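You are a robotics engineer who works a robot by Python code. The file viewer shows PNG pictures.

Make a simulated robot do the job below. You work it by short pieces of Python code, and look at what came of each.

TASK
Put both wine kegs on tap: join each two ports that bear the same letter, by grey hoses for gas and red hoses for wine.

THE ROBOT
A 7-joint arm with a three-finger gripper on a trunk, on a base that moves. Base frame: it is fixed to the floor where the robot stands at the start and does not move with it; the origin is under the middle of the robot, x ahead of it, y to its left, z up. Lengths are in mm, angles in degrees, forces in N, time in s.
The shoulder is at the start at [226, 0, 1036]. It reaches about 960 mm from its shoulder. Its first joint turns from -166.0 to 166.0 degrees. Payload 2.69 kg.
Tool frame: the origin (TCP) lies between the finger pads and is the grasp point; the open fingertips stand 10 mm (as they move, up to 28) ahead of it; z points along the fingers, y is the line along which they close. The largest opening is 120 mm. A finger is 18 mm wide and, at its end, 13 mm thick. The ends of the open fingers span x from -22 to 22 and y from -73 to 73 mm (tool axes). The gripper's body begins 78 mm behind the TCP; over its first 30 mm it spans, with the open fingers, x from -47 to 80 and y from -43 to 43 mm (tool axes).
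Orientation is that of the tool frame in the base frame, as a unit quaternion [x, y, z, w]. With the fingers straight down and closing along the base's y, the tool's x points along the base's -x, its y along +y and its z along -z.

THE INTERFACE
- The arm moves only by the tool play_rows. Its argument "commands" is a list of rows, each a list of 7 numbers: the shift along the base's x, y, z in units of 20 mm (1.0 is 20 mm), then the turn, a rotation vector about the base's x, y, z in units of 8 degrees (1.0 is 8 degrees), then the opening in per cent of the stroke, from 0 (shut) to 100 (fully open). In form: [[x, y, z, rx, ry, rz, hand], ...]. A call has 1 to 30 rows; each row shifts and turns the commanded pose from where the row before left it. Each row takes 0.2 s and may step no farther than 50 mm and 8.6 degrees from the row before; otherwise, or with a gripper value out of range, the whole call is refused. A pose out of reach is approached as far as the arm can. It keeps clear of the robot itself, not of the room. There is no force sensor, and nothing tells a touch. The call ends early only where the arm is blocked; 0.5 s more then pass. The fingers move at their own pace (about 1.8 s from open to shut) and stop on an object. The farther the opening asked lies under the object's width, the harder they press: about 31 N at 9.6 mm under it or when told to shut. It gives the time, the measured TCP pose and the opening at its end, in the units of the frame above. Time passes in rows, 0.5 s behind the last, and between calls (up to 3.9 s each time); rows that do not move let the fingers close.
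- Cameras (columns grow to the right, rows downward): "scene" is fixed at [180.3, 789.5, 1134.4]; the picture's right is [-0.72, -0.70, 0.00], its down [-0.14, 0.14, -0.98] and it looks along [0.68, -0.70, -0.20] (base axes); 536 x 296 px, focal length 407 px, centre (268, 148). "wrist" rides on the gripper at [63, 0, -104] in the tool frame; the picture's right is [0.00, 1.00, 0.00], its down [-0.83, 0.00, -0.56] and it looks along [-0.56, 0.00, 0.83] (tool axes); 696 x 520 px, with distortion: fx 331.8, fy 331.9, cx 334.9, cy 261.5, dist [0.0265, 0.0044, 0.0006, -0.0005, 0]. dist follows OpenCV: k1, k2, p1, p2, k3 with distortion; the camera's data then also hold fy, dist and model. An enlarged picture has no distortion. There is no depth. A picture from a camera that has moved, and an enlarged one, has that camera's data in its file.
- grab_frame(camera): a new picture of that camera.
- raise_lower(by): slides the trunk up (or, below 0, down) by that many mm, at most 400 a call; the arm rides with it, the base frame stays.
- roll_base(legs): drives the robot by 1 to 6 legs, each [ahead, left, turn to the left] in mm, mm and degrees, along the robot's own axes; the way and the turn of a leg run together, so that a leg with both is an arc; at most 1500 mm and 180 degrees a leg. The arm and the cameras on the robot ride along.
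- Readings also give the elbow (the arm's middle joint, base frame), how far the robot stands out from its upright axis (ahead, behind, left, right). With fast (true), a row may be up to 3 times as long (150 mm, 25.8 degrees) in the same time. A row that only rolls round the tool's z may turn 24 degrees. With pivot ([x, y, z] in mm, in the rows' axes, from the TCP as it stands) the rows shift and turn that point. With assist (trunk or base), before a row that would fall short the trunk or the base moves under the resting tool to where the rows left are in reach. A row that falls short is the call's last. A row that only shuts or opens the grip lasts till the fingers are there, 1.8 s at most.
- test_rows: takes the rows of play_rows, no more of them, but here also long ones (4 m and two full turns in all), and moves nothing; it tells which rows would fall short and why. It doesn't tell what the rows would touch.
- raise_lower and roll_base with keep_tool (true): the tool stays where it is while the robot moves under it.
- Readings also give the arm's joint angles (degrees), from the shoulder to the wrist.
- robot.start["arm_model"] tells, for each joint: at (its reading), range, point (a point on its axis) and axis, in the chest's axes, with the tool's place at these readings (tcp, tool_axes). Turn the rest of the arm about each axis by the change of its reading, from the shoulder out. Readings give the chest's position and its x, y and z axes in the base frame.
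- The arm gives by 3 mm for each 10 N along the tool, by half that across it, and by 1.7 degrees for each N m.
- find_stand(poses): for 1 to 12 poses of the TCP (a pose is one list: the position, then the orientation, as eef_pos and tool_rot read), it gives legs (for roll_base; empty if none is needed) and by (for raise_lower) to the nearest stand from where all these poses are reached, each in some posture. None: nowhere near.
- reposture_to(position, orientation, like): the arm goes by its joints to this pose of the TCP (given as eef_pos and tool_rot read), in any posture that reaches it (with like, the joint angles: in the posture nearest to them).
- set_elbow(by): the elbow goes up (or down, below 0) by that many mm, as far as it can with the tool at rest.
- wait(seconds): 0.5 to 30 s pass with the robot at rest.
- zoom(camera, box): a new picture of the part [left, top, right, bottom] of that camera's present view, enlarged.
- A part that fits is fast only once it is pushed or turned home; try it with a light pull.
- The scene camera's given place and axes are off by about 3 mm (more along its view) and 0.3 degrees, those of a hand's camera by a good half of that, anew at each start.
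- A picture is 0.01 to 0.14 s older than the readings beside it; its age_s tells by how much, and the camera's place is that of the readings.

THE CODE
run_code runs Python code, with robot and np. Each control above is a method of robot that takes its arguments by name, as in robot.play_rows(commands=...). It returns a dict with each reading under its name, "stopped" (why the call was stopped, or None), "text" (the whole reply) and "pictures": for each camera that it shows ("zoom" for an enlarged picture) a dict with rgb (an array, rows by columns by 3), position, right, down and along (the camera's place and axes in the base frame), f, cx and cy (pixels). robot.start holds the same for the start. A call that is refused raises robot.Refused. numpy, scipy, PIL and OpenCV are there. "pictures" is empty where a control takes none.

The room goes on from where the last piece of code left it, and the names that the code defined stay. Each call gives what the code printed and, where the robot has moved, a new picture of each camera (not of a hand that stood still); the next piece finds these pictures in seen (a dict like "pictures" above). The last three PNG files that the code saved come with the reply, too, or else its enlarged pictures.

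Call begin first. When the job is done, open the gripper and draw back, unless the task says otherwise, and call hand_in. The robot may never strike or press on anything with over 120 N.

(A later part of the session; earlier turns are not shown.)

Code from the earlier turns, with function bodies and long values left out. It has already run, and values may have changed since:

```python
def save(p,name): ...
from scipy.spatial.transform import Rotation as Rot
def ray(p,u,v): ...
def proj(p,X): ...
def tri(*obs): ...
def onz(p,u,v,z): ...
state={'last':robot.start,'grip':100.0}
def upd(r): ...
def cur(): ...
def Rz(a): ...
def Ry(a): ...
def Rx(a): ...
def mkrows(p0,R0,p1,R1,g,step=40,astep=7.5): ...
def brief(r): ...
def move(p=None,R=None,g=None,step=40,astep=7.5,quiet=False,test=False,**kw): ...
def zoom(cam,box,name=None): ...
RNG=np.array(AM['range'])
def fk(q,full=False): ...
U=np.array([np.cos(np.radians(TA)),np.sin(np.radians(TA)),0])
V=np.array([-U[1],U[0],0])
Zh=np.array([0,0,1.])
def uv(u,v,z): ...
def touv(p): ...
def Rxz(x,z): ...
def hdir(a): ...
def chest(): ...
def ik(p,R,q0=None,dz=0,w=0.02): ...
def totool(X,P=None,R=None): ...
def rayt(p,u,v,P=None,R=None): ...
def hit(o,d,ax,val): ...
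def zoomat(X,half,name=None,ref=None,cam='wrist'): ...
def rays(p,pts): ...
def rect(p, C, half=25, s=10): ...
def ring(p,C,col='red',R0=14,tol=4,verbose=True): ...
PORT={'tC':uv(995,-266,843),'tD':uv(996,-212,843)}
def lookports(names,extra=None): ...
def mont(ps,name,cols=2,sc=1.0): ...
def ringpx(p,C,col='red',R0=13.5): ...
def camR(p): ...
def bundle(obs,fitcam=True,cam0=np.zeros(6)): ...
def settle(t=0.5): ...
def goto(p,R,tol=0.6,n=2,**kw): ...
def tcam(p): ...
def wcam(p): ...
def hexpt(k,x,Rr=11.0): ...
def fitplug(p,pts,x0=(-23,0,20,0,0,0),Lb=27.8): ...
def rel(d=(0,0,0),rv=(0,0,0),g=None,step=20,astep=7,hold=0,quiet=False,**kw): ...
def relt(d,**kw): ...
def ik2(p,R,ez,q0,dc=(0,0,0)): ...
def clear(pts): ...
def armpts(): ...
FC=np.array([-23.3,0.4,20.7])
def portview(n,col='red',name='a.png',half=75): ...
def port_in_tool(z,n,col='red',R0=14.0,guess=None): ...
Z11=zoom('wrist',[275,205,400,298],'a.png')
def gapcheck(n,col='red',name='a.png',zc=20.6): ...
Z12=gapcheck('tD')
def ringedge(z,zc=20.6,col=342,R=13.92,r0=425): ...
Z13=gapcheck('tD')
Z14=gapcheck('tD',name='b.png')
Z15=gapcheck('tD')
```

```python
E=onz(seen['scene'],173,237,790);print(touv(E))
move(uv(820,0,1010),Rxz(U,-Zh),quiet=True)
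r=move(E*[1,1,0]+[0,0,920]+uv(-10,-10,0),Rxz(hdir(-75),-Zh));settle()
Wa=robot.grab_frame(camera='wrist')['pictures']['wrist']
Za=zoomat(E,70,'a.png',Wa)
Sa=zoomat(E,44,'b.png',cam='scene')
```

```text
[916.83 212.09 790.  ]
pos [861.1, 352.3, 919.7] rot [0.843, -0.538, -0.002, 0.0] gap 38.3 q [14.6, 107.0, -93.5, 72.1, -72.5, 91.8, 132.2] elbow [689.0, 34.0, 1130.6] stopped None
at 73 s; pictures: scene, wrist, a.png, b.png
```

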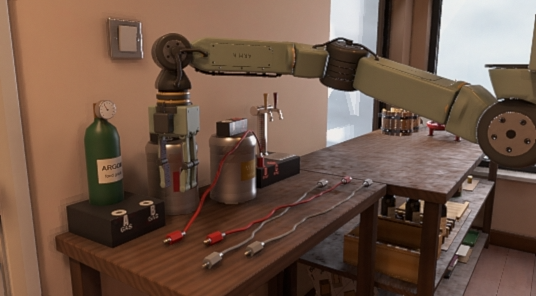

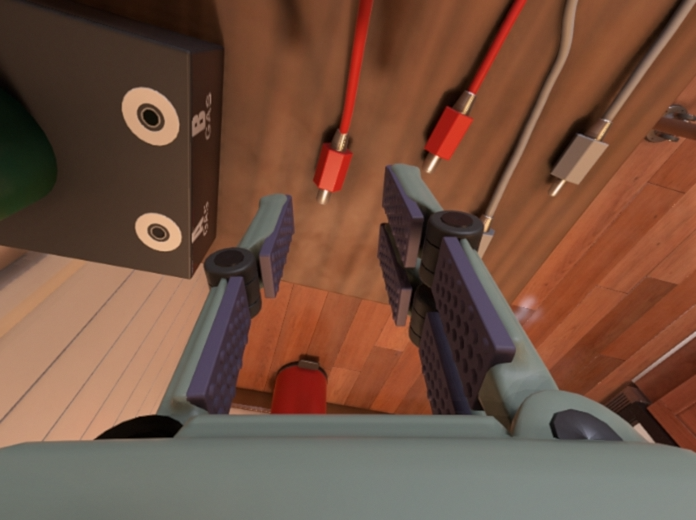

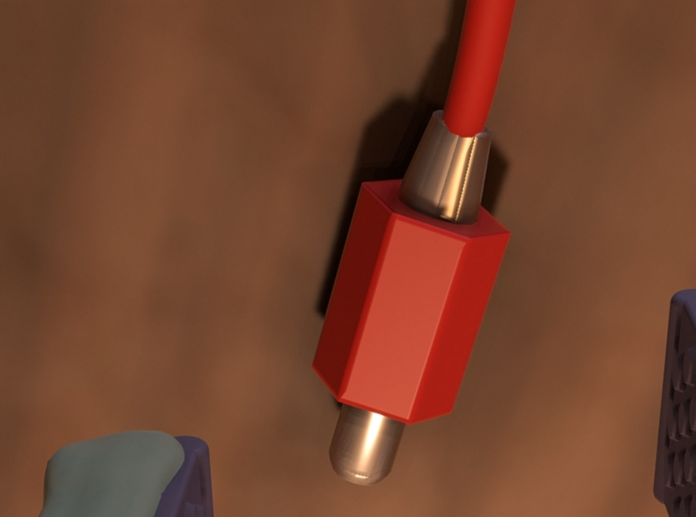

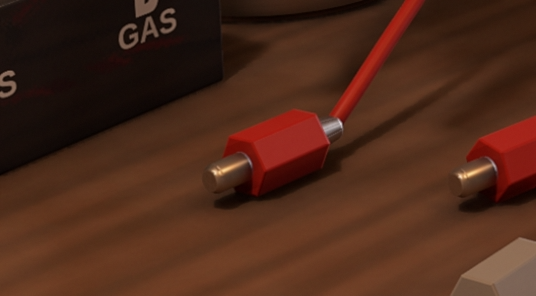

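```python
def plugworld(z,pts,guess):
    t=tcam(z);w=wcam(z)
    Rw=camR(w)@camR(t).T;Pw=w['position']-Rw@t['position']
    g=Rw.T@(np.array(guess)-Pw)
    x=fitplug(z,pts,(g[0]-14,g[1],g[2],0,0,0))
    F=Pw+Rw@x[:3];Rp=Rw@Rot.from_rotvec(x[3:],degrees=True).as_matrix();a=Rp[:,0]
    print('front',touv(F),'heading to hose',np.degrees(np.arctan2(a@V,a@U)),'pitch',np.degrees(np.arcsin(a[2])),'roll',np.degrees(np.arcsin(Rp[2,1])))
    # same, held to the known height
    s=(788.5-w['position'][2])/((F+14*a)[2]-w['position'][2]);F2=w['position']+s*(F-w['position']);print(' at known height',touv(F2))
    return F,F2,a
F,F2,a=plugworld(Za,{(0,'r'):(511,234),(1,'r'):(468,239),(2,'r'):(392,212),(3,'r'):(363,183),(0,'f'):(452,413),(1,'f'):(411,422),(2,'f'):(339,399),(3,'f'):(312,365)},E)
for n,q in [('gB',(151,117)),('gA',(159,232))]:
    g=onz(wcam(Wa),*q,837);z=zoomat(g,60,None,Wa);C,Rr=ring(wcam(z),g,'white',14)
    PORT[n]=wcam(z)['position']+(C-wcam(z)['position'])*13.92/Rr;print(n,touv(PORT[n]))
```

```text
front centre [-26.58  -5.97 133.47] rot [-6.41 -0.8  16.58] rms 0.5152446913737794
front [907.7  229.84 787.57] heading to hose -91.3029637483542 pitch -0.1607138303583461 roll 6.394892839119338
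 at known height [907.78 229.47 788.54]
ring [1009.37  200.63  837.  ] R 13.94 n 90 res 0.049
gB [1009.22  200.53  837.33]
ring [1007.08  270.97  837.  ] R 13.92 n 90 res 0.047
gA [1007.08  270.98  836.99]
at 73 s; pictures: 126_zoom.png, 127_zoom.png
```

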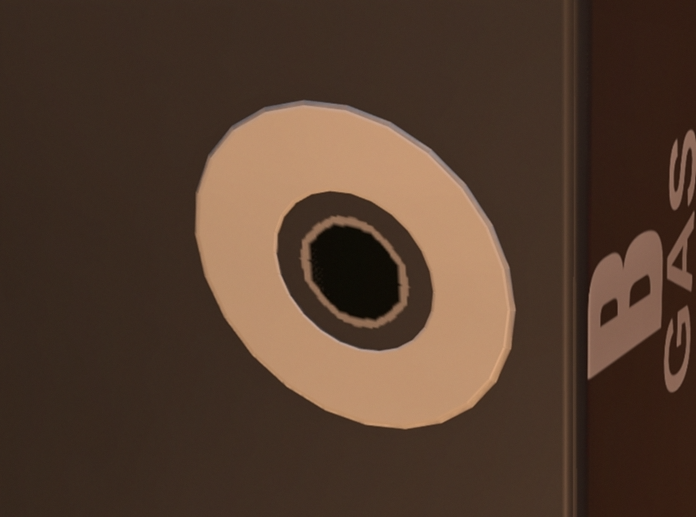

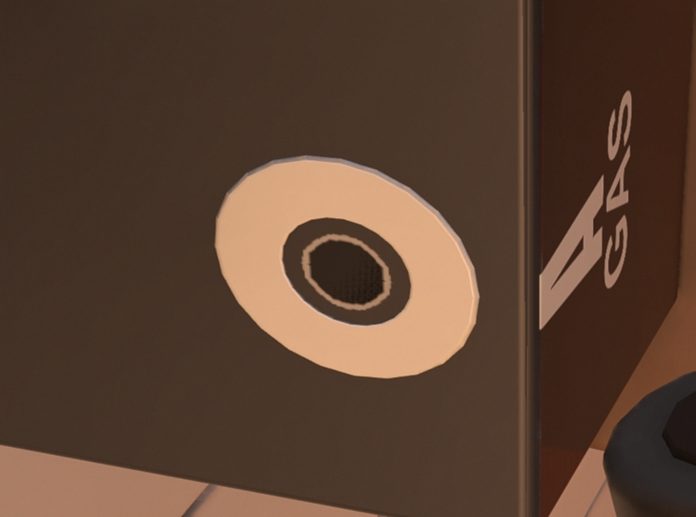

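```python
def pre(F,a,zc=788.5,g=30,up=70):
    ah=np.array([a[0],a[1],0]);ah/=np.linalg.norm(ah);Rp=Rxz(ah,-Zh)
    T=F*[1,1,0]+23*ah+[0,0,zc+28]
    move(T+[0,0,up],Rp,g=g,quiet=True);settle()
    move(T+[0,0,20],Rp,step=15,quiet=True);settle()
    r=move(T,Rp,step=8);settle()
    return zoom('wrist',[255,160,425,287],'a.png')
Zb=pre(F2,a)
```

```text
pos [858.3, 358.3, 815.2] rot [0.756, -0.655, 0.0, 0.0] gap 35.6 q [13.9, 100.4, -101.3, 75.4, -77.1, 82.0, 151.1] elbow [704.0, 36.7, 1094.4] stopped None
at 78 s; pictures: scene, wrist, a.png
```

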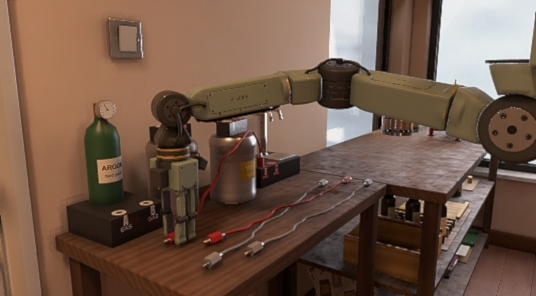

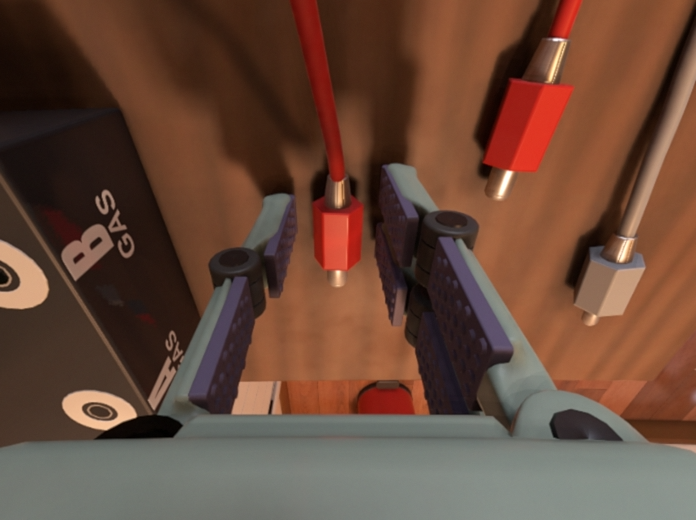

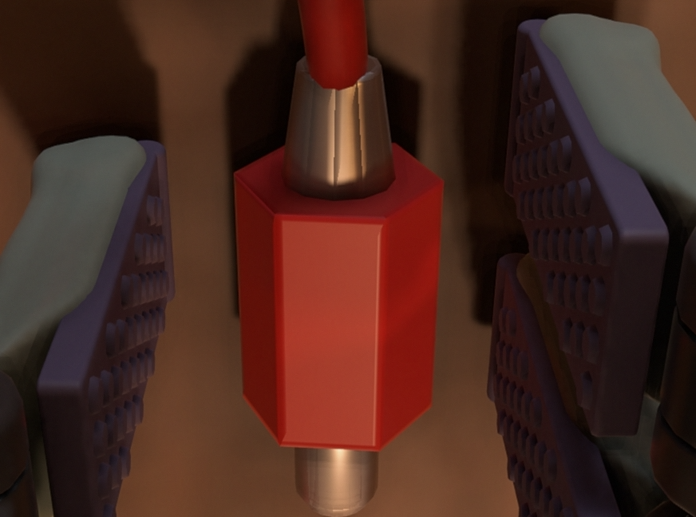

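```python
def P8(*q): return dict(zip([(0,'r'),(1,'r'),(2,'r'),(3,'r'),(0,'f'),(1,'f'),(2,'f'),(3,'f')],q))
def grab(x,zt=20.3):
    d=np.array([x[0]+23.0,x[1]-0.3,x[2]-zt]);print('shift',d)
    rv=cur()[1].apply([0,0,x[5]]) if abs(x[5])>1.0 else (0,0,0)
    rel(cur()[1].apply(d),rv,step=4,hold=1,quiet=True)
    rel(g=22,hold=1,quiet=True);rel(g=0,hold=3)
    rel([0,0,25],step=8,hold=1)
    return zoom('wrist',[255,175,425,302],'a.png')
x=fitplug(Zb,P8((444,183),(386,218),(276,215),(234,175),(432,404),(379,449),(279,445),(243,396)))
Zc=grab(x)
```

```text
front centre [-22.59   0.73  27.8 ] rot [-5.02 -0.35 -0.18] rms 0.6887894576494744
shift [0.41 0.43 7.5 ]
at [907.72 207.22 807.8 ] gap 21.5 stopped None
at [907.3  205.97 833.1 ] gap 21.5 stopped None
at 82 s; pictures: scene, wrist, a.png
```

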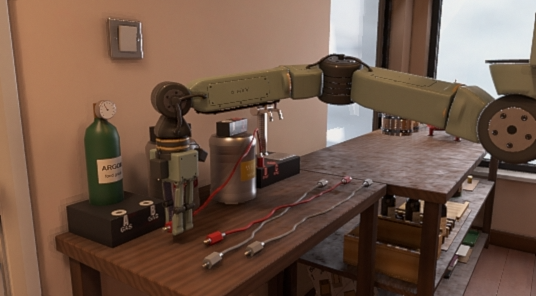

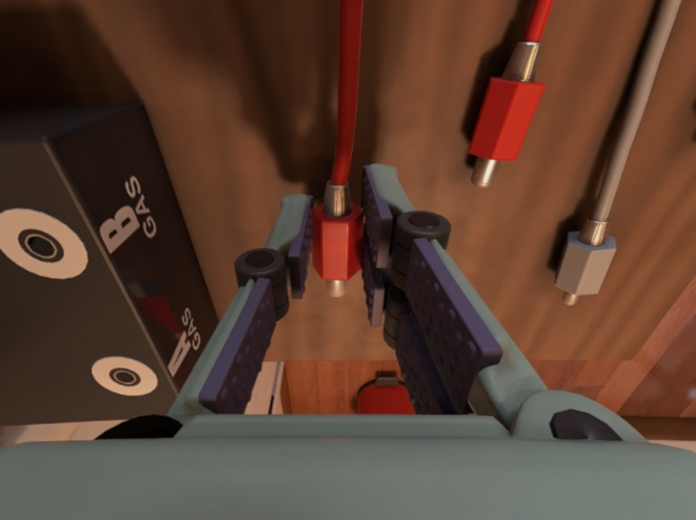

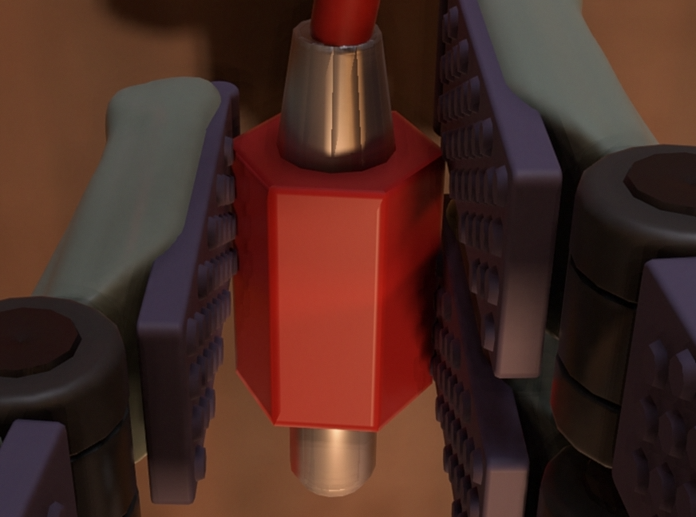

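```python
pf=fitplug(Zc,P8((445,154),(384,194),(271,189),(232,143),(433,383),(378,430),(275,425),(236,372)))
move(uv(880,170,930),step=25,quiet=True)
Rm=Rxz(Zh,hdir(-25))
move(uv(900,-10,1060),Rm,test=True)
r=move(uv(900,-10,1060),Rm,step=20,astep=6);settle();print(touv(np.array(r['elbow'])),clear(armpts()))
```

```text
front centre [-23.17   0.43  20.89] rot [-5.78 -0.91  0.02] rms 1.0408961548442255
every row is in reach
pos [887.5, 143.1, 1058.4] rot [0.699, -0.093, 0.702, 0.095] gap 21.5 q [44.1, 119.4, -100.4, 130.8, -156.1, 103.6, 116.7] elbow [622.5, -125.1, 1207.9] stopped None
[ 592.12 -229.23 1207.9 ] 279
at 90 s; pictures: scene, wrist
```

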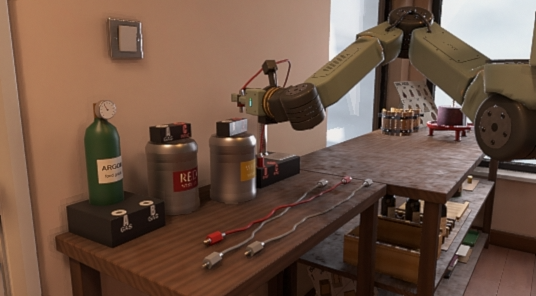

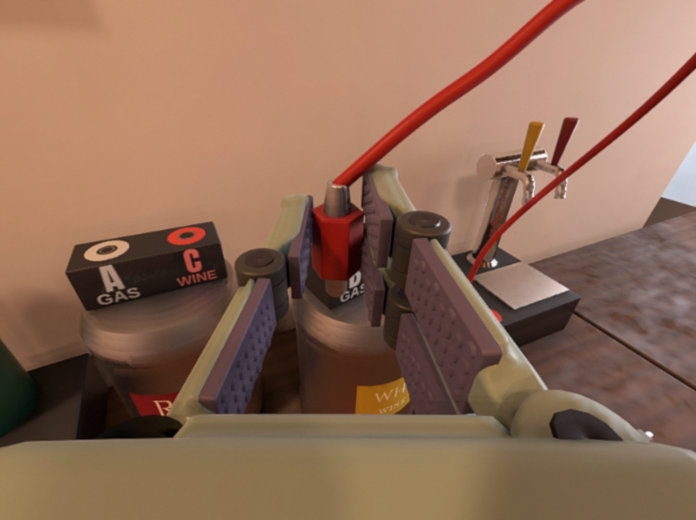

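```python
PORT['kD']=uv(1008,-111,986);PORT['kB']=uv(998,-58,986);PORT['kC']=uv(1068,43,986);PORT['kA']=uv(1068,97,986)
RI=Rxz(Zh,hdir(-10))
tgt=PORT['kD']+[0,0,52]-RI.apply(FC)
r=move(tgt,RI,step=15,astep=5);settle()
Zd=portview('kD')
```

```text
pos [949.9, 95.3, 1063.0] rot [0.709, -0.04, 0.703, 0.041] gap 21.5 q [56.4, 123.3, -103.2, 126.8, -164.0, 78.6, 119.3] elbow [582.7, -169.2, 1223.5] stopped None
at 92 s; pictures: scene, wrist, a.png
```

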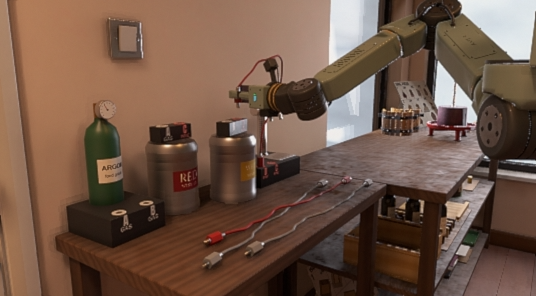

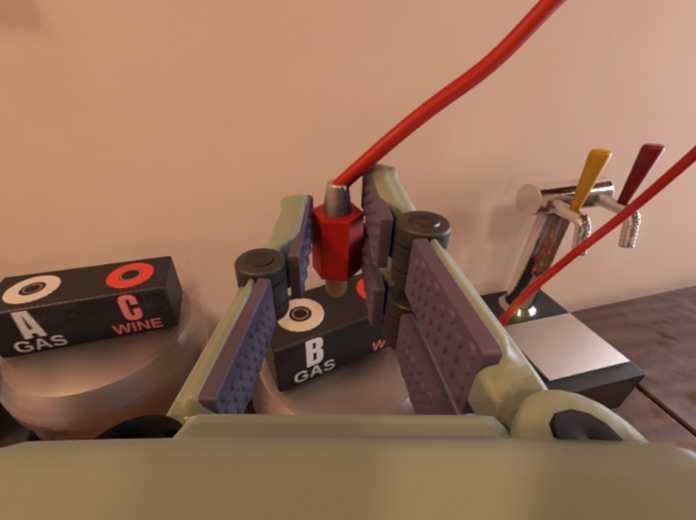

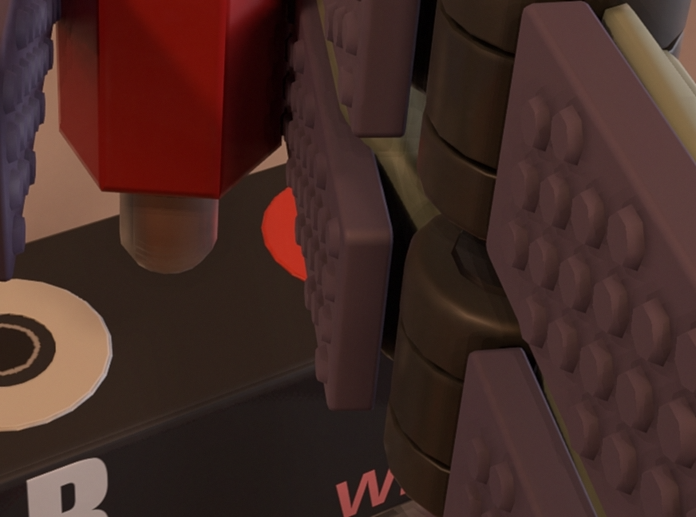

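```python
print(r['text'])
Wd=robot.grab_frame(camera='wrist')['pictures']['wrist']
def locate(n,q,col,Wf,z0=986,half=60):
    g=onz(wcam(Wf),*q,z0);z=zoomat(g,half,None,Wf);C,Rr=ring(wcam(z),g,col,14)
    PORT[n]=wcam(z)['position']+(C-wcam(z)['position'])*13.92/Rr;print(n,touv(PORT[n]))
locate('kB',(301,315),'white',Wd);locate('kC',(130,274),'red',Wd);locate('kA',(33,288),'white',Wd)
qn=np.array(state['last']['joint angles'])
def margin(q): return np.minimum(q-RNG[:,0],RNG[:,1]-q).min()
def scan(P,yaws,shifts,ezs,q0):
  with np.printoptions(precision=0):
    for yaw in yaws:
      for du,dv,dz in shifts:
        for ez in ezs:
            R=Rxz(Zh,hdir(yaw));q,e,pts=ik2(P+[0,0,24]-20.6*hdir(yaw),R,ez,q0,uv(du,dv,dz))
            print(yaw,(du,dv,dz),ez,q,'e',round(e,1),'m',round(margin(q)),touv(pts[3]),clear(pts))
scan(PORT['kD'],[-10,-35,-55],[(0,0,0),(-100,0,0),(0,-150,0)],[1050,1150],qn)
```

```text
time_s: 91.2
eef_pos: [949.9, 95.3, 1063.0]
tool_rot: [0.709, -0.04, 0.703, 0.041]
finger_gap: 21.5
joint angles: [56.4, 123.3, -103.2, 126.8, -164.0, 78.6, 119.3]
elbow: [582.7, -169.2, 1223.5]
out of reach, approached as far as the arm can: row 6 (row 6: joint 2, 5 at its end (1 is at the shoulder); short by 8.0 mm and 1.0 degrees)
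joints allow a turn about the tool's z of: [50.0, -290.0]
trunk travel left (down, up): [-613.0, 0.0]
robot x, y, heading: [119.5, -11.4, 10.0]
stands out: [868.0, 306.0, 306.0, 311.0]
chest position: [245.5, 10.8, 1035.7]
chest axes: [[0.9852, 0.1717, 0.0], [-0.1717, 0.9852, 0.0], [0.0, 0.0, 1.0]]
ring [1004.27  -58.99  986.  ] R 14.63 n 70 res 0.048
kB [996.98 -57.87 992.88]
ring [1077.34   47.83  986.  ] R 14.71 n 90 res 0.096
kC [1065.38   43.38  993.6 ]
ring [1077.97  104.73  986.  ] R 14.73 n 90 res 0.097
kA [1065.59   96.99  993.85]
-10 (0, 0, 0) 1050 [  56.  124. -110.  120. -164.   66.  122.] e 34.4 m 0 [ 542. -266. 1227.] 267
-10 (0, 0, 0) 1150 [  56.  124. -110.  120. -164.   66.  122.] e 34.4 m 0 [ 542. -266. 1227.] 267
-10 (-100, 0, 0) 1050 [  40.  124. -125.   99. -164.   56.  128.] e 28.5 m 0 [ 499. -209. 1220.] 257
-10 (-100, 0, 0) 1150 [  40.  124. -125.   99. -164.   56.  128.] e 28.5 m 0 [ 499. -209. 1220.] 257
-10 (0, -150, 0) 1050 [  33.  124. -119.  118. -164.   81.  128.] e 2.5 m 0 [ 618. -324. 1223.] 232
-10 (0, -150, 0) 1150 [  33.  124. -119.  118. -164.   81.  128.] e 2.5 m 0 [ 618. -324. 1223.] 232
-35 (0, 0, 0) 1050 [  44.  110. -108.  112. -164.   97.  114.] e 0.1 m 0 [ 614. -243. 1149.] 230
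-35 (0, 0, 0) 1150 [  44.  110. -109.  112. -164.   97.  114.] e 0.0 m 0 [ 614. -242. 1150.] 230
-35 (-100, 0, 0) 1050 [  34.  107. -112.   90. -164.   85.  111.] e 0.0 m 0 [ 550. -200. 1128.] 230
-35 (-100, 0, 0) 1150 [  32.  111. -117.   90. -160.   83.  115.] e 0.0 m 4 [ 550. -187. 1150.] 230
-35 (0, -150, 0) 1050 [  24.  103. -104.  103. -164.  110.  108.] e 0.0 m 0 [ 681. -292. 1107.] 230
-35 (0, -150, 0) 1150 [  21.  111. -112.  103. -155.  107.  116.] e 0.0 m 8 [ 674. -274. 1150.] 230
-55 (0, 0, 0) 1050 [  32.  102. -105.   96. -162.  115.  107.] e 0.1 m 0 [ 662. -189. 1102.] 230
-55 (0, 0, 0) 1150 [  29.  111. -114.   96. -150.  111.  117.] e 0.0 m 4 [ 659. -167. 1150.] 230
-55 (-100, 0, 0) 1050 [  21.   98. -106.   70. -164.  100.  102.] e 0.0 m 0 [ 589. -130. 1078.] 230
-55 (-100, 0, 0) 1150 [  14.  112. -132.   70. -139.   93.  116.] e 0.0 m 12 [ 583.  -85. 1150.] 230
-55 (0, -150, 0) 1050 [   5.  112. -123.   82. -137.  115.  120.] e 0.1 m 0 [ 685. -182. 1155.] 230
-55 (0, -150, 0) 1150 [   5.  112. -123.   82. -137.  115.  120.] e 0.0 m 0 [ 685. -182. 1155.] 230
at 92 s; pictures: 153_zoom.png, 154_zoom.png, 155_zoom.png
```

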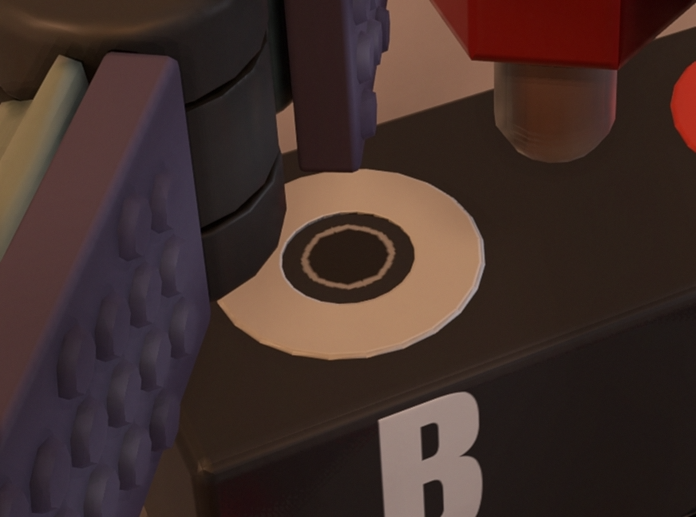

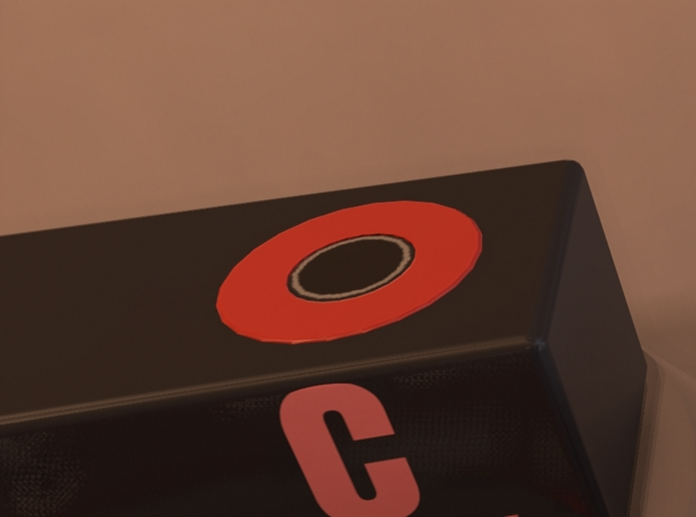

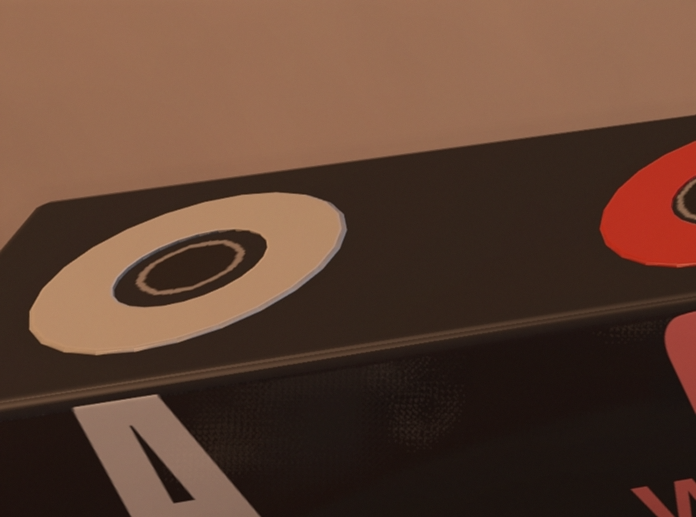

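```python
PORT['kD']=uv(1007,-111,993)
scan(PORT['kD'],[-10,-30],[(0,0,-150),(0,0,-250),(-80,0,-200)],[900,1000,1080],qn)
```

```text
-10 (0, 0, -150) 900 [  62.   90.  -69.  118. -162.   68.   71.] e 0.0 m 2 [ 541. -334.  900.] 175
-10 (0, 0, -150) 1000 [  67.  107.  -80.  118. -159.   62.   89.] e 0.0 m 5 [ 509. -332. 1000.] 236
-10 (0, 0, -150) 1080 [  69.  122.  -88.  118. -158.   57.  105.] e 0.0 m 2 [ 486. -301. 1080.] 237
-10 (0, 0, -250) 900 [  63.  106.  -65.  110. -147.   65.   72.] e 0.0 m 17 [ 526. -322.  900.] 186
-10 (0, 0, -250) 1000 [  70.  124.  -76.  110. -143.   54.   90.] e 0.0 m 0 [ 476. -295.  994.] 237
-10 (0, 0, -250) 1080 [  70.  124.  -76.  110. -143.   54.   90.] e 0.0 m 0 [ 476. -295.  994.] 237
-10 (-80, 0, -200) 900 [  54.   98.  -70.   98. -158.   60.   69.] e 0.0 m 6 [ 501. -296.  900.] 189
-10 (-80, 0, -200) 1000 [  58.  117.  -86.   98. -153.   52.   90.] e 0.0 m 7 [ 465. -283. 1000.] 237
-10 (-80, 0, -200) 1080 [  58.  124.  -92.   98. -152.   48.   98.] e 0.0 m 0 [ 453. -265. 1036.] 237
-30 (0, 0, -150) 900 [  52.  103.  -79.  112. -164.   92.   84.] e 0.1 m 0 [ 588. -283.  973.] 213
-30 (0, 0, -150) 1000 [  52.  108.  -82.  112. -161.   91.   89.] e 0.0 m 3 [ 580. -280. 1000.] 234
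-30 (0, 0, -150) 1080 [  53.  123.  -92.  112. -151.   84.  103.] e 0.0 m 1 [ 553. -253. 1080.] 237
-30 (0, 0, -250) 900 [  49.  106.  -68.  104. -158.   91.   73.] e 0.0 m 6 [ 593. -266.  900.] 156
-30 (0, 0, -250) 1000 [  55.  124.  -80.  104. -145.   83.   89.] e 0.0 m 0 [ 543. -251.  992.] 235
-30 (0, 0, -250) 1080 [  55.  124.  -80.  104. -145.   83.   89.] e 0.0 m 0 [ 543. -251.  992.] 235
-30 (-80, 0, -200) 900 [  42.  104.  -77.   91. -164.   83.   77.] e 0.0 m 0 [ 545. -239.  929.] 191
-30 (-80, 0, -200) 1000 [  44.  117.  -89.   91. -153.   78.   90.] e 0.0 m 7 [ 519. -228. 1000.] 237
-30 (-80, 0, -200) 1080 [  44.  124.  -96.   91. -148.   74.   96.] e 0.0 m 0 [ 506. -212. 1034.] 237
at 92 s; pictures: none, as the robot has not moved
```

```python
r=upd(robot.raise_lower(by=-250,keep_tool=True));print(r['text'])
tgt=PORT['kD']+[0,0,45]-RI.apply(FC)
move(tgt,RI,test=True)
```

```text
time_s: 95.9
eef_pos: [949.2, 96.0, 1063.0]
tool_rot: [0.708, -0.039, 0.704, 0.04]
finger_gap: 21.5
joint angles: [63.5, 123.8, -67.1, 109.3, -137.7, 72.0, 82.4]
elbow: [544.2, -190.3, 999.7]
trunk travel left (down, up): [-363.0, 250.0]
robot x, y, heading: [119.5, -11.3, 10.0]
stands out: [868.0, 306.0, 306.0, 321.0]
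chest position: [244.9, 9.8, 786.7]
chest axes: [[0.9851, 0.1717, 0.0001], [-0.1717, 0.9851, 0.0], [-0.0002, 0.0, 1.0]]
every row is in reach
at 96 s; pictures: scene, wrist
```

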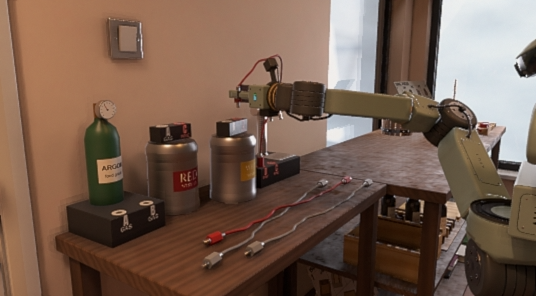

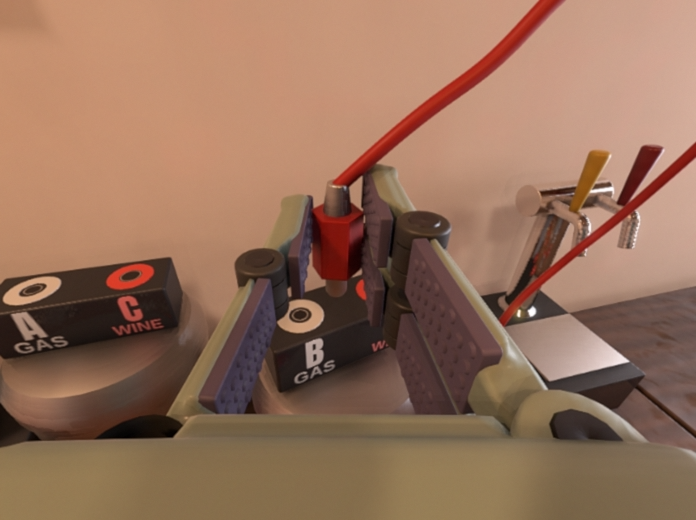

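```python
r=upd(robot.set_elbow(by=-70));brief(r)
r=move(tgt,RI,step=12,astep=5);settle()
Ze=zoom('wrist',[255,175,425,302],'b.png')
Zd=portview('kD')
C,px=port_in_tool(Zd,'kD',R0=13.92)
```

```text
pos [949.5, 95.9, 1060.8] rot [0.71, -0.039, 0.702, 0.041] gap 21.5 q [55.3, 109.5, -59.2, 109.3, -146.2, 82.0, 69.4] elbow [599.7, -189.7, 920.1] stopped None
pos [990.0, 62.8, 1064.0] rot [0.706, -0.002, 0.708, -0.001] gap 21.5 q [58.7, 104.4, -58.0, 104.4, -144.7, 67.9, 62.3] elbow [593.9, -212.5, 892.9] stopped None
ring [1005.91 -111.54  993.  ] R 13.83 n 90 res 0.044
tool (by height) [-71.42   2.01  20.17] (by size) [-72.31   2.03  20.99] px [361.1  270.54]
at 99 s; pictures: scene, wrist, b.png, a.png
```

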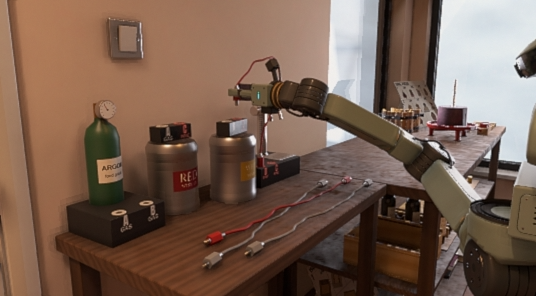

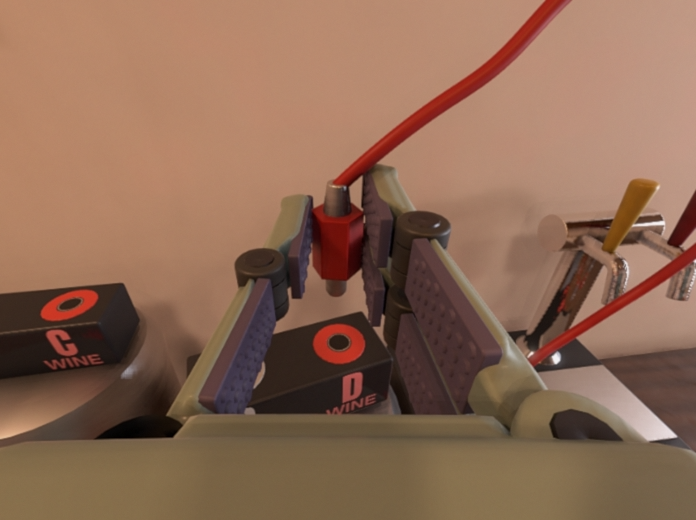

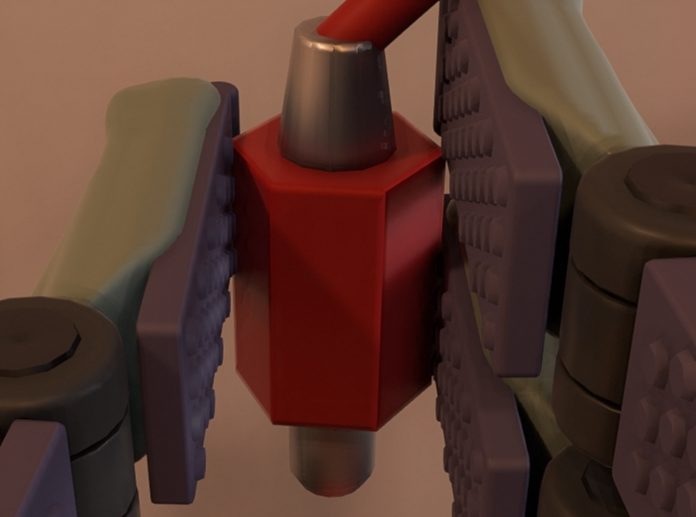

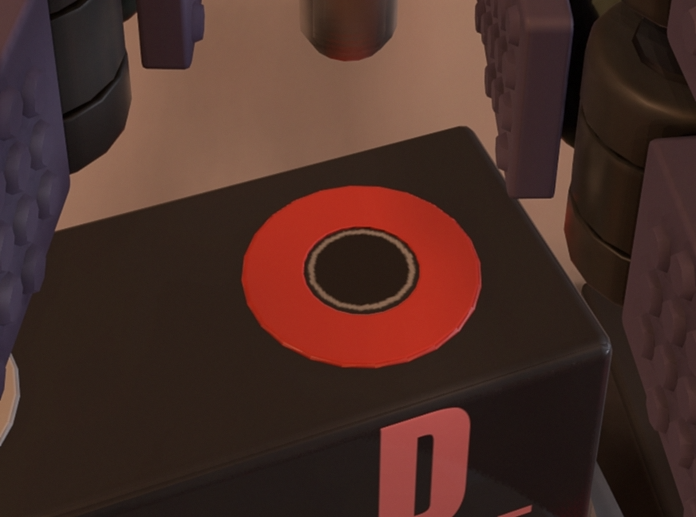

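```python
def near(n,col='red',sc=True):
    z=zoom('wrist',[275,245,400,338],'a.png')
    p=wcam(z);t=tcam(z)
    g=hit(*ray(t,340,316),2,20.6)
    Rw=camR(p)@camR(t).T;G=p['position']+Rw@(g-t['position'])
    C,Rr=ring(p,G,col,13.92,verbose=False);C,Rr=ring(p,C,col,Rr,tol=2)
    Cw=p['position']+(C-p['position'])*13.92/Rr
    X=t['position']+Rw.T@(Cw-p['position']);print('port in tool',X,'world',touv(Cw))
    if sc: zoomat(PORT[n]+[0,0,15],44,'b.png',cam='scene')
    return X
relt([-29,1.75,0.4],step=8,hold=1)
X=near('kD')
```

```text
at [ 987.13 -109.11 1033.9 ] gap 21.5 stopped None
ring [1008.37 -112.02  990.48] R 14.09 n 77 res 0.046
port in tool [-42.02   0.21  20.09] world [1006.84 -111.74  991.79]
at 100 s; pictures: scene, wrist, a.png, b.png
```

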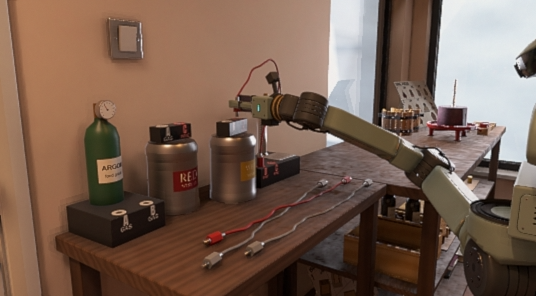

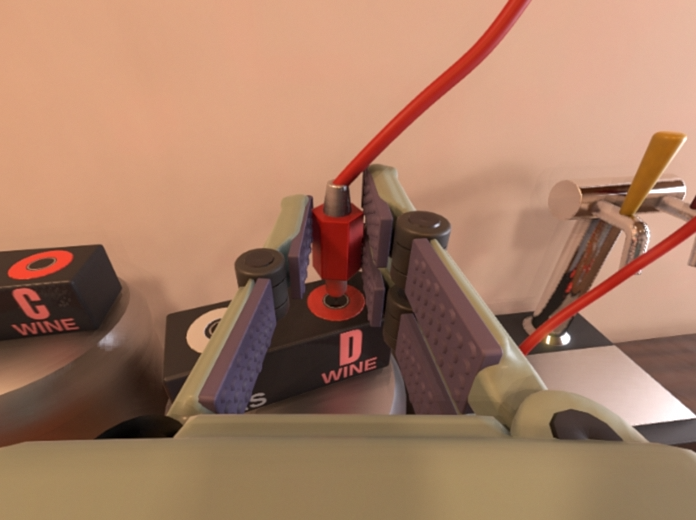

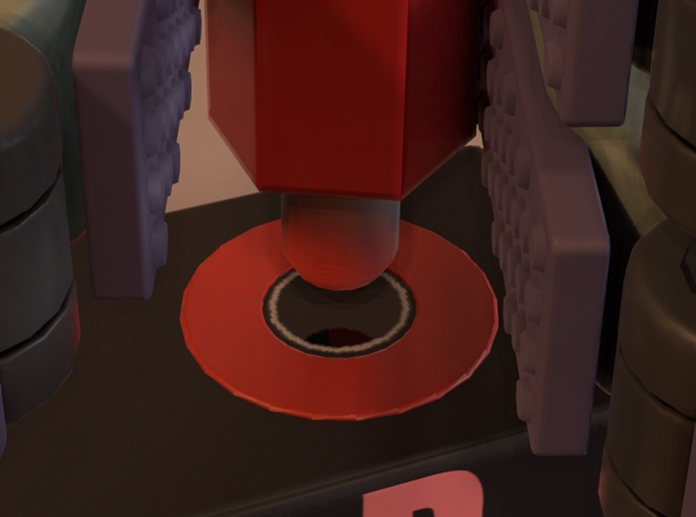

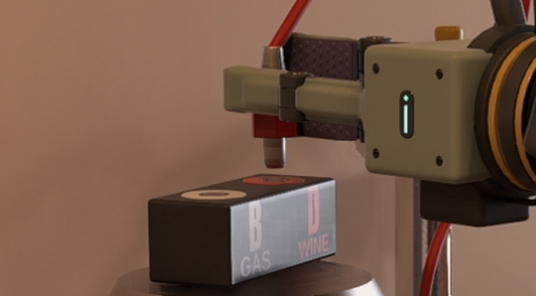

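```python
relt([-11,-0.05,-0.15],step=3,hold=1)
Zf=zoom('wrist',[275,225,400,318],'a.png');ringedge(Zf,r0=400)
```

```text
at [ 986.25 -108.96 1023.5 ] gap 21.5 stopped None
ring edge row 442 port x -32.93
at 102 s; pictures: scene, wrist, a.png
```

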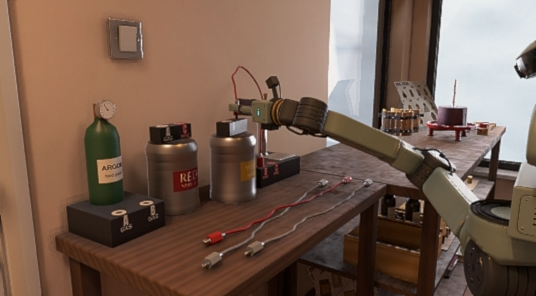

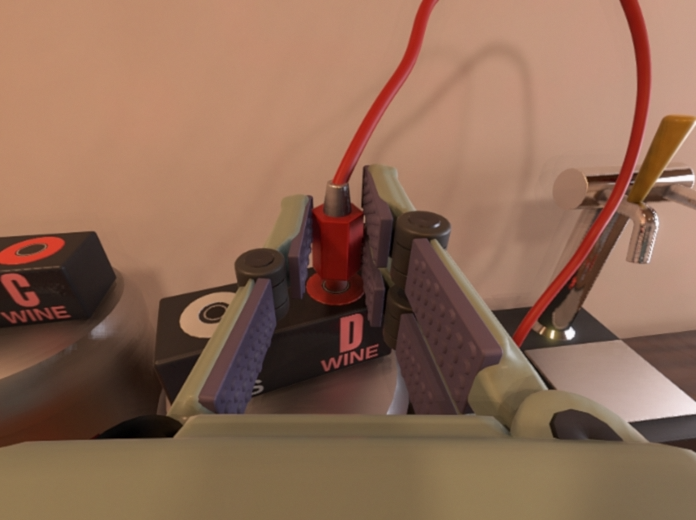

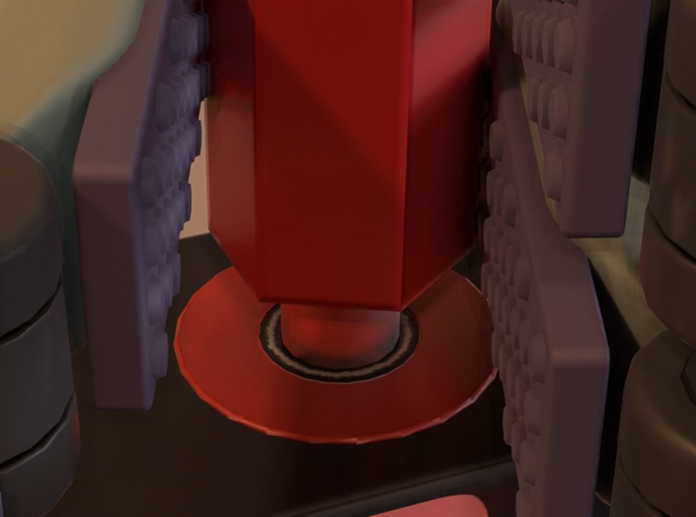

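```python
rel([0,0,-13.5],step=2.5,hold=2);Zg=gapcheck('kD');ringedge(Zg);brief(state['last'])
rel([0,0,-2],step=1,hold=2);Zg=gapcheck('kD',name='b.png');ringedge(Zg);brief(state['last'])
```

```text
at [ 986.69 -109.34 1012.1 ] gap 21.5 stopped None
ring edge row 456 port x -23.22
pos [990.9, 60.2, 1012.1] rot [0.701, -0.002, 0.713, -0.001] gap 21.5 q [60.4, 99.7, -61.8, 110.0, -151.2, 67.6, 66.3] elbow [592.8, -225.6, 861.5] stopped None
at [ 986.61 -109.22 1012.1 ] gap 21.5 stopped None
ring edge row 455 port x -23.13
pos [990.8, 60.3, 1012.1] rot [0.701, 0.0, 0.713, -0.001] gap 21.5 q [60.4, 99.5, -61.9, 110.1, -151.5, 67.4, 66.3] elbow [590.6, -224.5, 859.0] stopped None
at 105 s; pictures: scene, wrist, a.png, b.png
```

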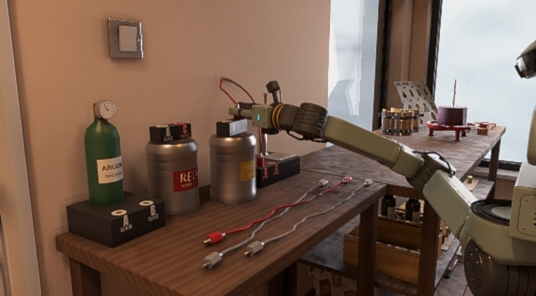

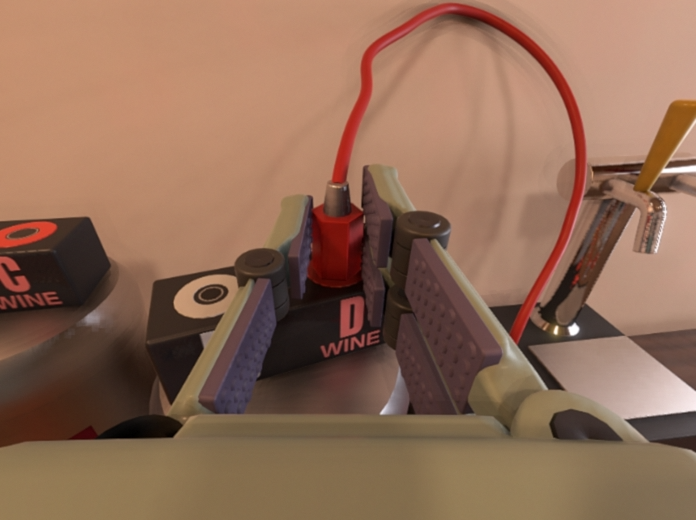

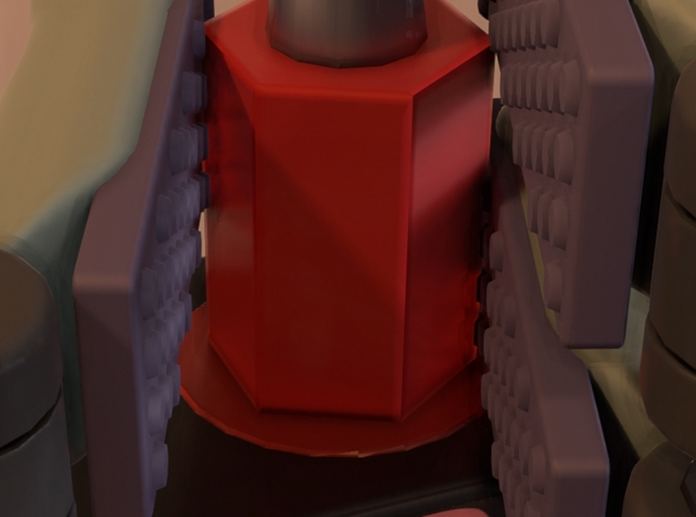

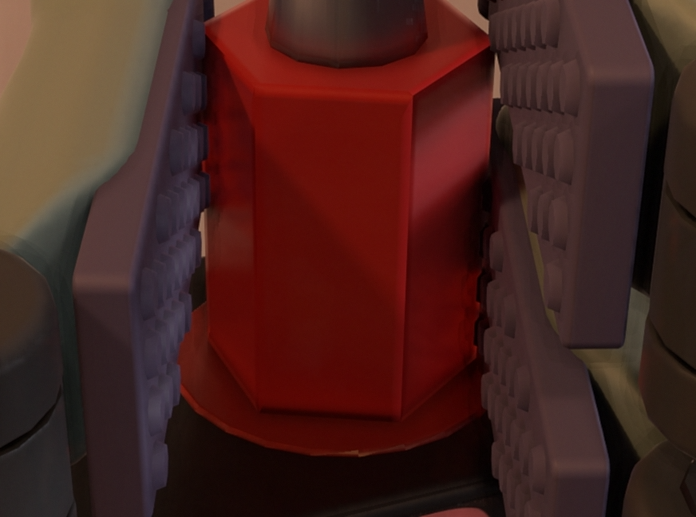

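```python
def finish(n,up=8.3,back=60):
    rel([0,0,up],step=1.5,hold=2);z=gapcheck(n,name='b.png');x=ringedge(z);brief(state['last'])
    return x
def release(n,back=55,g=32):
    rel([0,0,-2.5],step=1.5,hold=1,quiet=True)
    rel(g=g,hold=2,quiet=True)
    relt([4,0,-back],step=12)
    return zoomat(PORT[n]+[0,0,20],75,'a.png')
x=finish('kD')
if x>-24.2: release('kD')
```

```text
at [ 986.85 -108.96 1014.9 ] gap 21.5 stopped None
ring edge row 459 port x -23.51
pos [991.0, 60.6, 1014.9] rot [0.708, -0.002, 0.706, -0.002] gap 21.5 q [60.3, 100.1, -61.4, 109.6, -149.7, 67.9, 65.6] elbow [592.5, -224.8, 862.7] stopped None
at [ 932.23  -99.73 1017.5 ] gap 38.5 stopped None
at 109 s; pictures: scene, wrist, b.png, a.png
```

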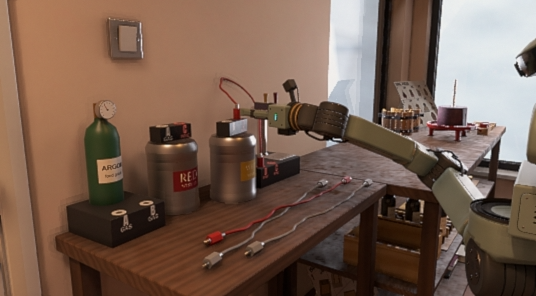

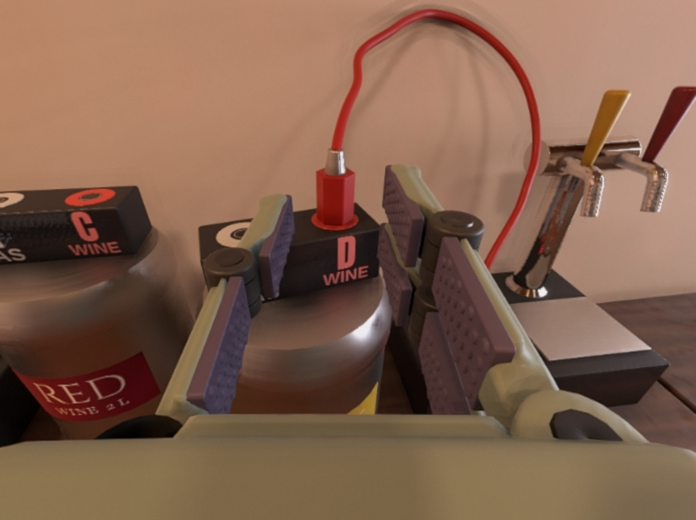

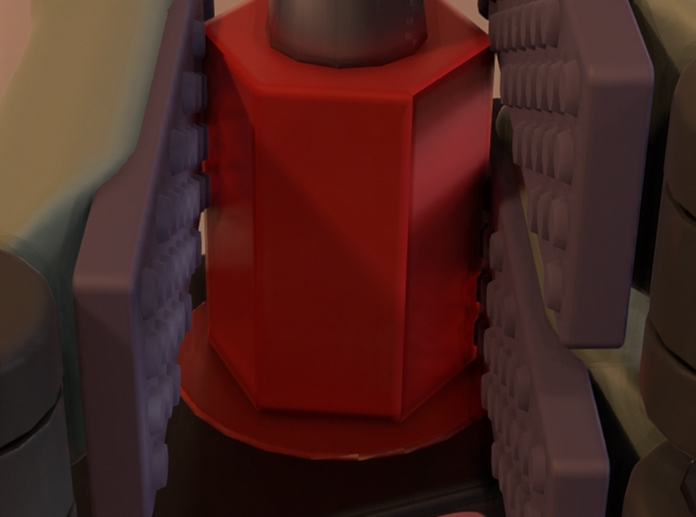

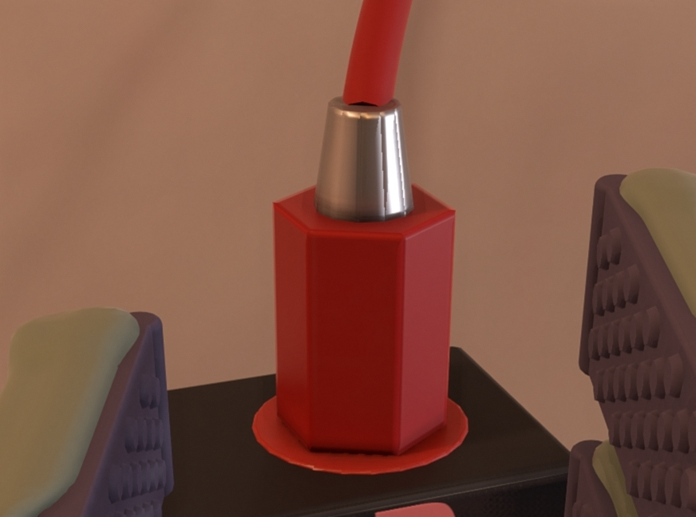

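```python
relt([30,0,-60],step=20)
r=upd(robot.raise_lower(by=250,keep_tool=False));brief(r)
qf=np.array([70,90,-100,100,10,-40,-80.])
scan(PORT['tC'],[0,-15],[(0,0,0),(0,-100,0)],[900,1000,1100],qf)
scan(PORT['kC'],[0,-15],[(0,0,0)],[900,1000,1100],qf)
scan(PORT['kB'],[0,-15],[(0,0,0)],[900,1000,1100],qf)
scan(PORT['gA'],[0,20],[(0,0,0),(0,150,0)],[1000,1100],qf)
q,e,pts=ik2(uv(795,-365,900),Rxz(V,-Zh),1080,np.array([80,95,-95,80,95,-88,111.]));print(q,e)
```

```text
at [ 872.76  -89.76 1047.  ] gap 38.5 stopped None
pos [875.2, 60.0, 1296.6] rot [0.706, -0.003, 0.708, -0.001] gap 38.5 q [68.2, 103.3, -50.2, 124.7, -139.6, 79.5, 67.5] elbow [544.8, -254.6, 1138.9] stopped None
0 (0, 0, 0) 900 [  87.   69. -100.  105.  -33.  -21.  -79.] e 0.0 m 42 [ 396. -363.  900.] 82
0 (0, 0, 0) 1000 [  81.   87. -113.  105.  -47.  -33.  -48.] e 0.0 m 34 [ 428. -381. 1000.] 82
0 (0, 0, 0) 1100 [  71.  104. -130.  105.  -47.  -48.  -27.] e 0.0 m 17 [ 486. -357. 1100.] 82
0 (0, -100, 0) 900 [  80.   69. -104.  113.  -30.  -37.  -84.] e 0.0 m 34 [ 435. -454.  900.] 82
0 (0, -100, 0) 1000 [  74.   87. -115.  113.  -35.  -47.  -60.] e 0.0 m 32 [ 474. -467. 1000.] 82
0 (0, -100, 0) 1100 [  63.  104. -129.  113.  -34.  -58.  -39.] e 0.0 m 18 [ 528. -435. 1100.] 82
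-15 (0, 0, 0) 900 [  81.   69. -102.  109.  -27.  -46.  -85.] e 0.0 m 38 [ 427. -357.  900.] 82
-15 (0, 0, 0) 1000 [  76.   87. -114.  109.  -28.  -55.  -63.] e 0.0 m 33 [ 463. -371. 1000.] 82
-15 (0, 0, 0) 1100 [  65.  104. -130.  109.  -24.  -64.  -42.] e 0.0 m 17 [ 518. -341. 1100.] 82
-15 (0, -100, 0) 900 [  72.   69. -104.  114.  -27.  -61.  -86.] e 0.0 m 33 [ 480. -438.  900.] 82
-15 (0, -100, 0) 1000 [  65.   87. -115.  114.  -23.  -69.  -67.] e 0.0 m 32 [ 522. -444. 1000.] 82
-15 (0, -100, 0) 1100 [  55.  104. -129.  114.  -16.  -76.  -47.] e 0.0 m 18 [ 571. -405. 1100.] 82
0 (0, 0, 0) 900 [  43.   67.  -75.  110.   -7.  -62. -114.] e 0.0 m 37 [ 610. -235.  900.] 142
0 (0, 0, 0) 1000 [ 46.  84. -89. 110.  -3. -64. -94.] e 0.0 m 37 [ 618. -263. 1000.] 223
0 (0, 0, 0) 1100 [  44.  101. -101.  110.    0.  -64.  -74.] e 0.0 m 23 [ 621. -254. 1100.] 238
-15 (0, 0, 0) 900 [  33.   66.  -73.  105.  -16.  -80. -111.] e 0.0 m 35 [ 642. -184.  900.] 132
-15 (0, 0, 0) 1000 [ 36.  84. -88. 105.  -5. -84. -93.] e 0.0 m 31 [ 654. -212. 1000.] 222
-15 (0, 0, 0) 1100 [  34.  102. -102.  105.    7.  -83.  -76.] e 0.0 m 22 [ 655. -202. 1100.] 238
0 (0, 0, 0) 900 [  64.   67.  -80.  124.   -1.  -58. -114.] e 0.0 m 23 [ 518. -318.  900.] 175
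0 (0, 0, 0) 1000 [ 66.  84. -90. 124.  -3. -58. -94.] e 0.0 m 23 [ 521. -344. 1000.] 231
0 (0, 0, 0) 1100 [ 65. 101. -99. 124.  -4. -59. -74.] e 0.0 m 23 [ 526. -337. 1100.] 237
-15 (0, 0, 0) 900 [  54.   67.  -80.  122.  -11.  -79. -111.] e 0.0 m 25 [ 567. -281.  900.] 159
-15 (0, 0, 0) 1000 [ 56.  84. -90. 122.  -4. -82. -93.] e 0.0 m 25 [ 574. -307. 1000.] 227
-15 (0, 0, 0) 1100 [ 54. 101. -99. 122.   3. -82. -76.] e 0.0 m 23 [ 578. -299. 1100.] 237
0 (0, 0, 0) 1000 [  10.   87. -113.   95.   -7.  -88.  -68.] e 0.0 m 27 [ 702.  -59. 1000.] 81
0 (0, 0, 0) 1100 [  -2.  104. -133.   95.   12.  -87.  -47.] e 0.0 m 14 [ 697.    5. 1100.] 81
0 (0, 150, 0) 1000 [  33.   87. -114.  110.  -16.  -81.  -68.] e 0.0 m 33 [ 661.  -51. 1000.] 81
0 (0, 150, 0) 1100 [  22.  104. -130.  110.   -4.  -84.  -48.] e 0.0 m 17 [ 681.    9. 1100.] 81
20 (0, 0, 0) 1000 [  23.   87. -113.  102.  -20.  -64.  -66.] e 0.0 m 34 [ 686. -141. 1000.] 81
20 (0, 0, 0) 1100 [  12.  104. -131.  102.  -12.  -70.  -44.] e 0.0 m 16 [ 695.  -79. 1100.] 81
20 (0, 150, 0) 1000 [  46.   87. -115.  112.  -30.  -53.  -63.] e 0.0 m 32 [ 617. -115. 1000.] 81
20 (0, 150, 0) 1100 [  35.  104. -130.  112.  -28.  -63.  -42.] e 0.0 m 17 [ 650.  -62. 1100.] 81
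[ 80.3   96.39 -82.03  87.04  96.04 -98.25  97.71] 5.955531468826388e-12
at 114 s; pictures: scene, wrist
```

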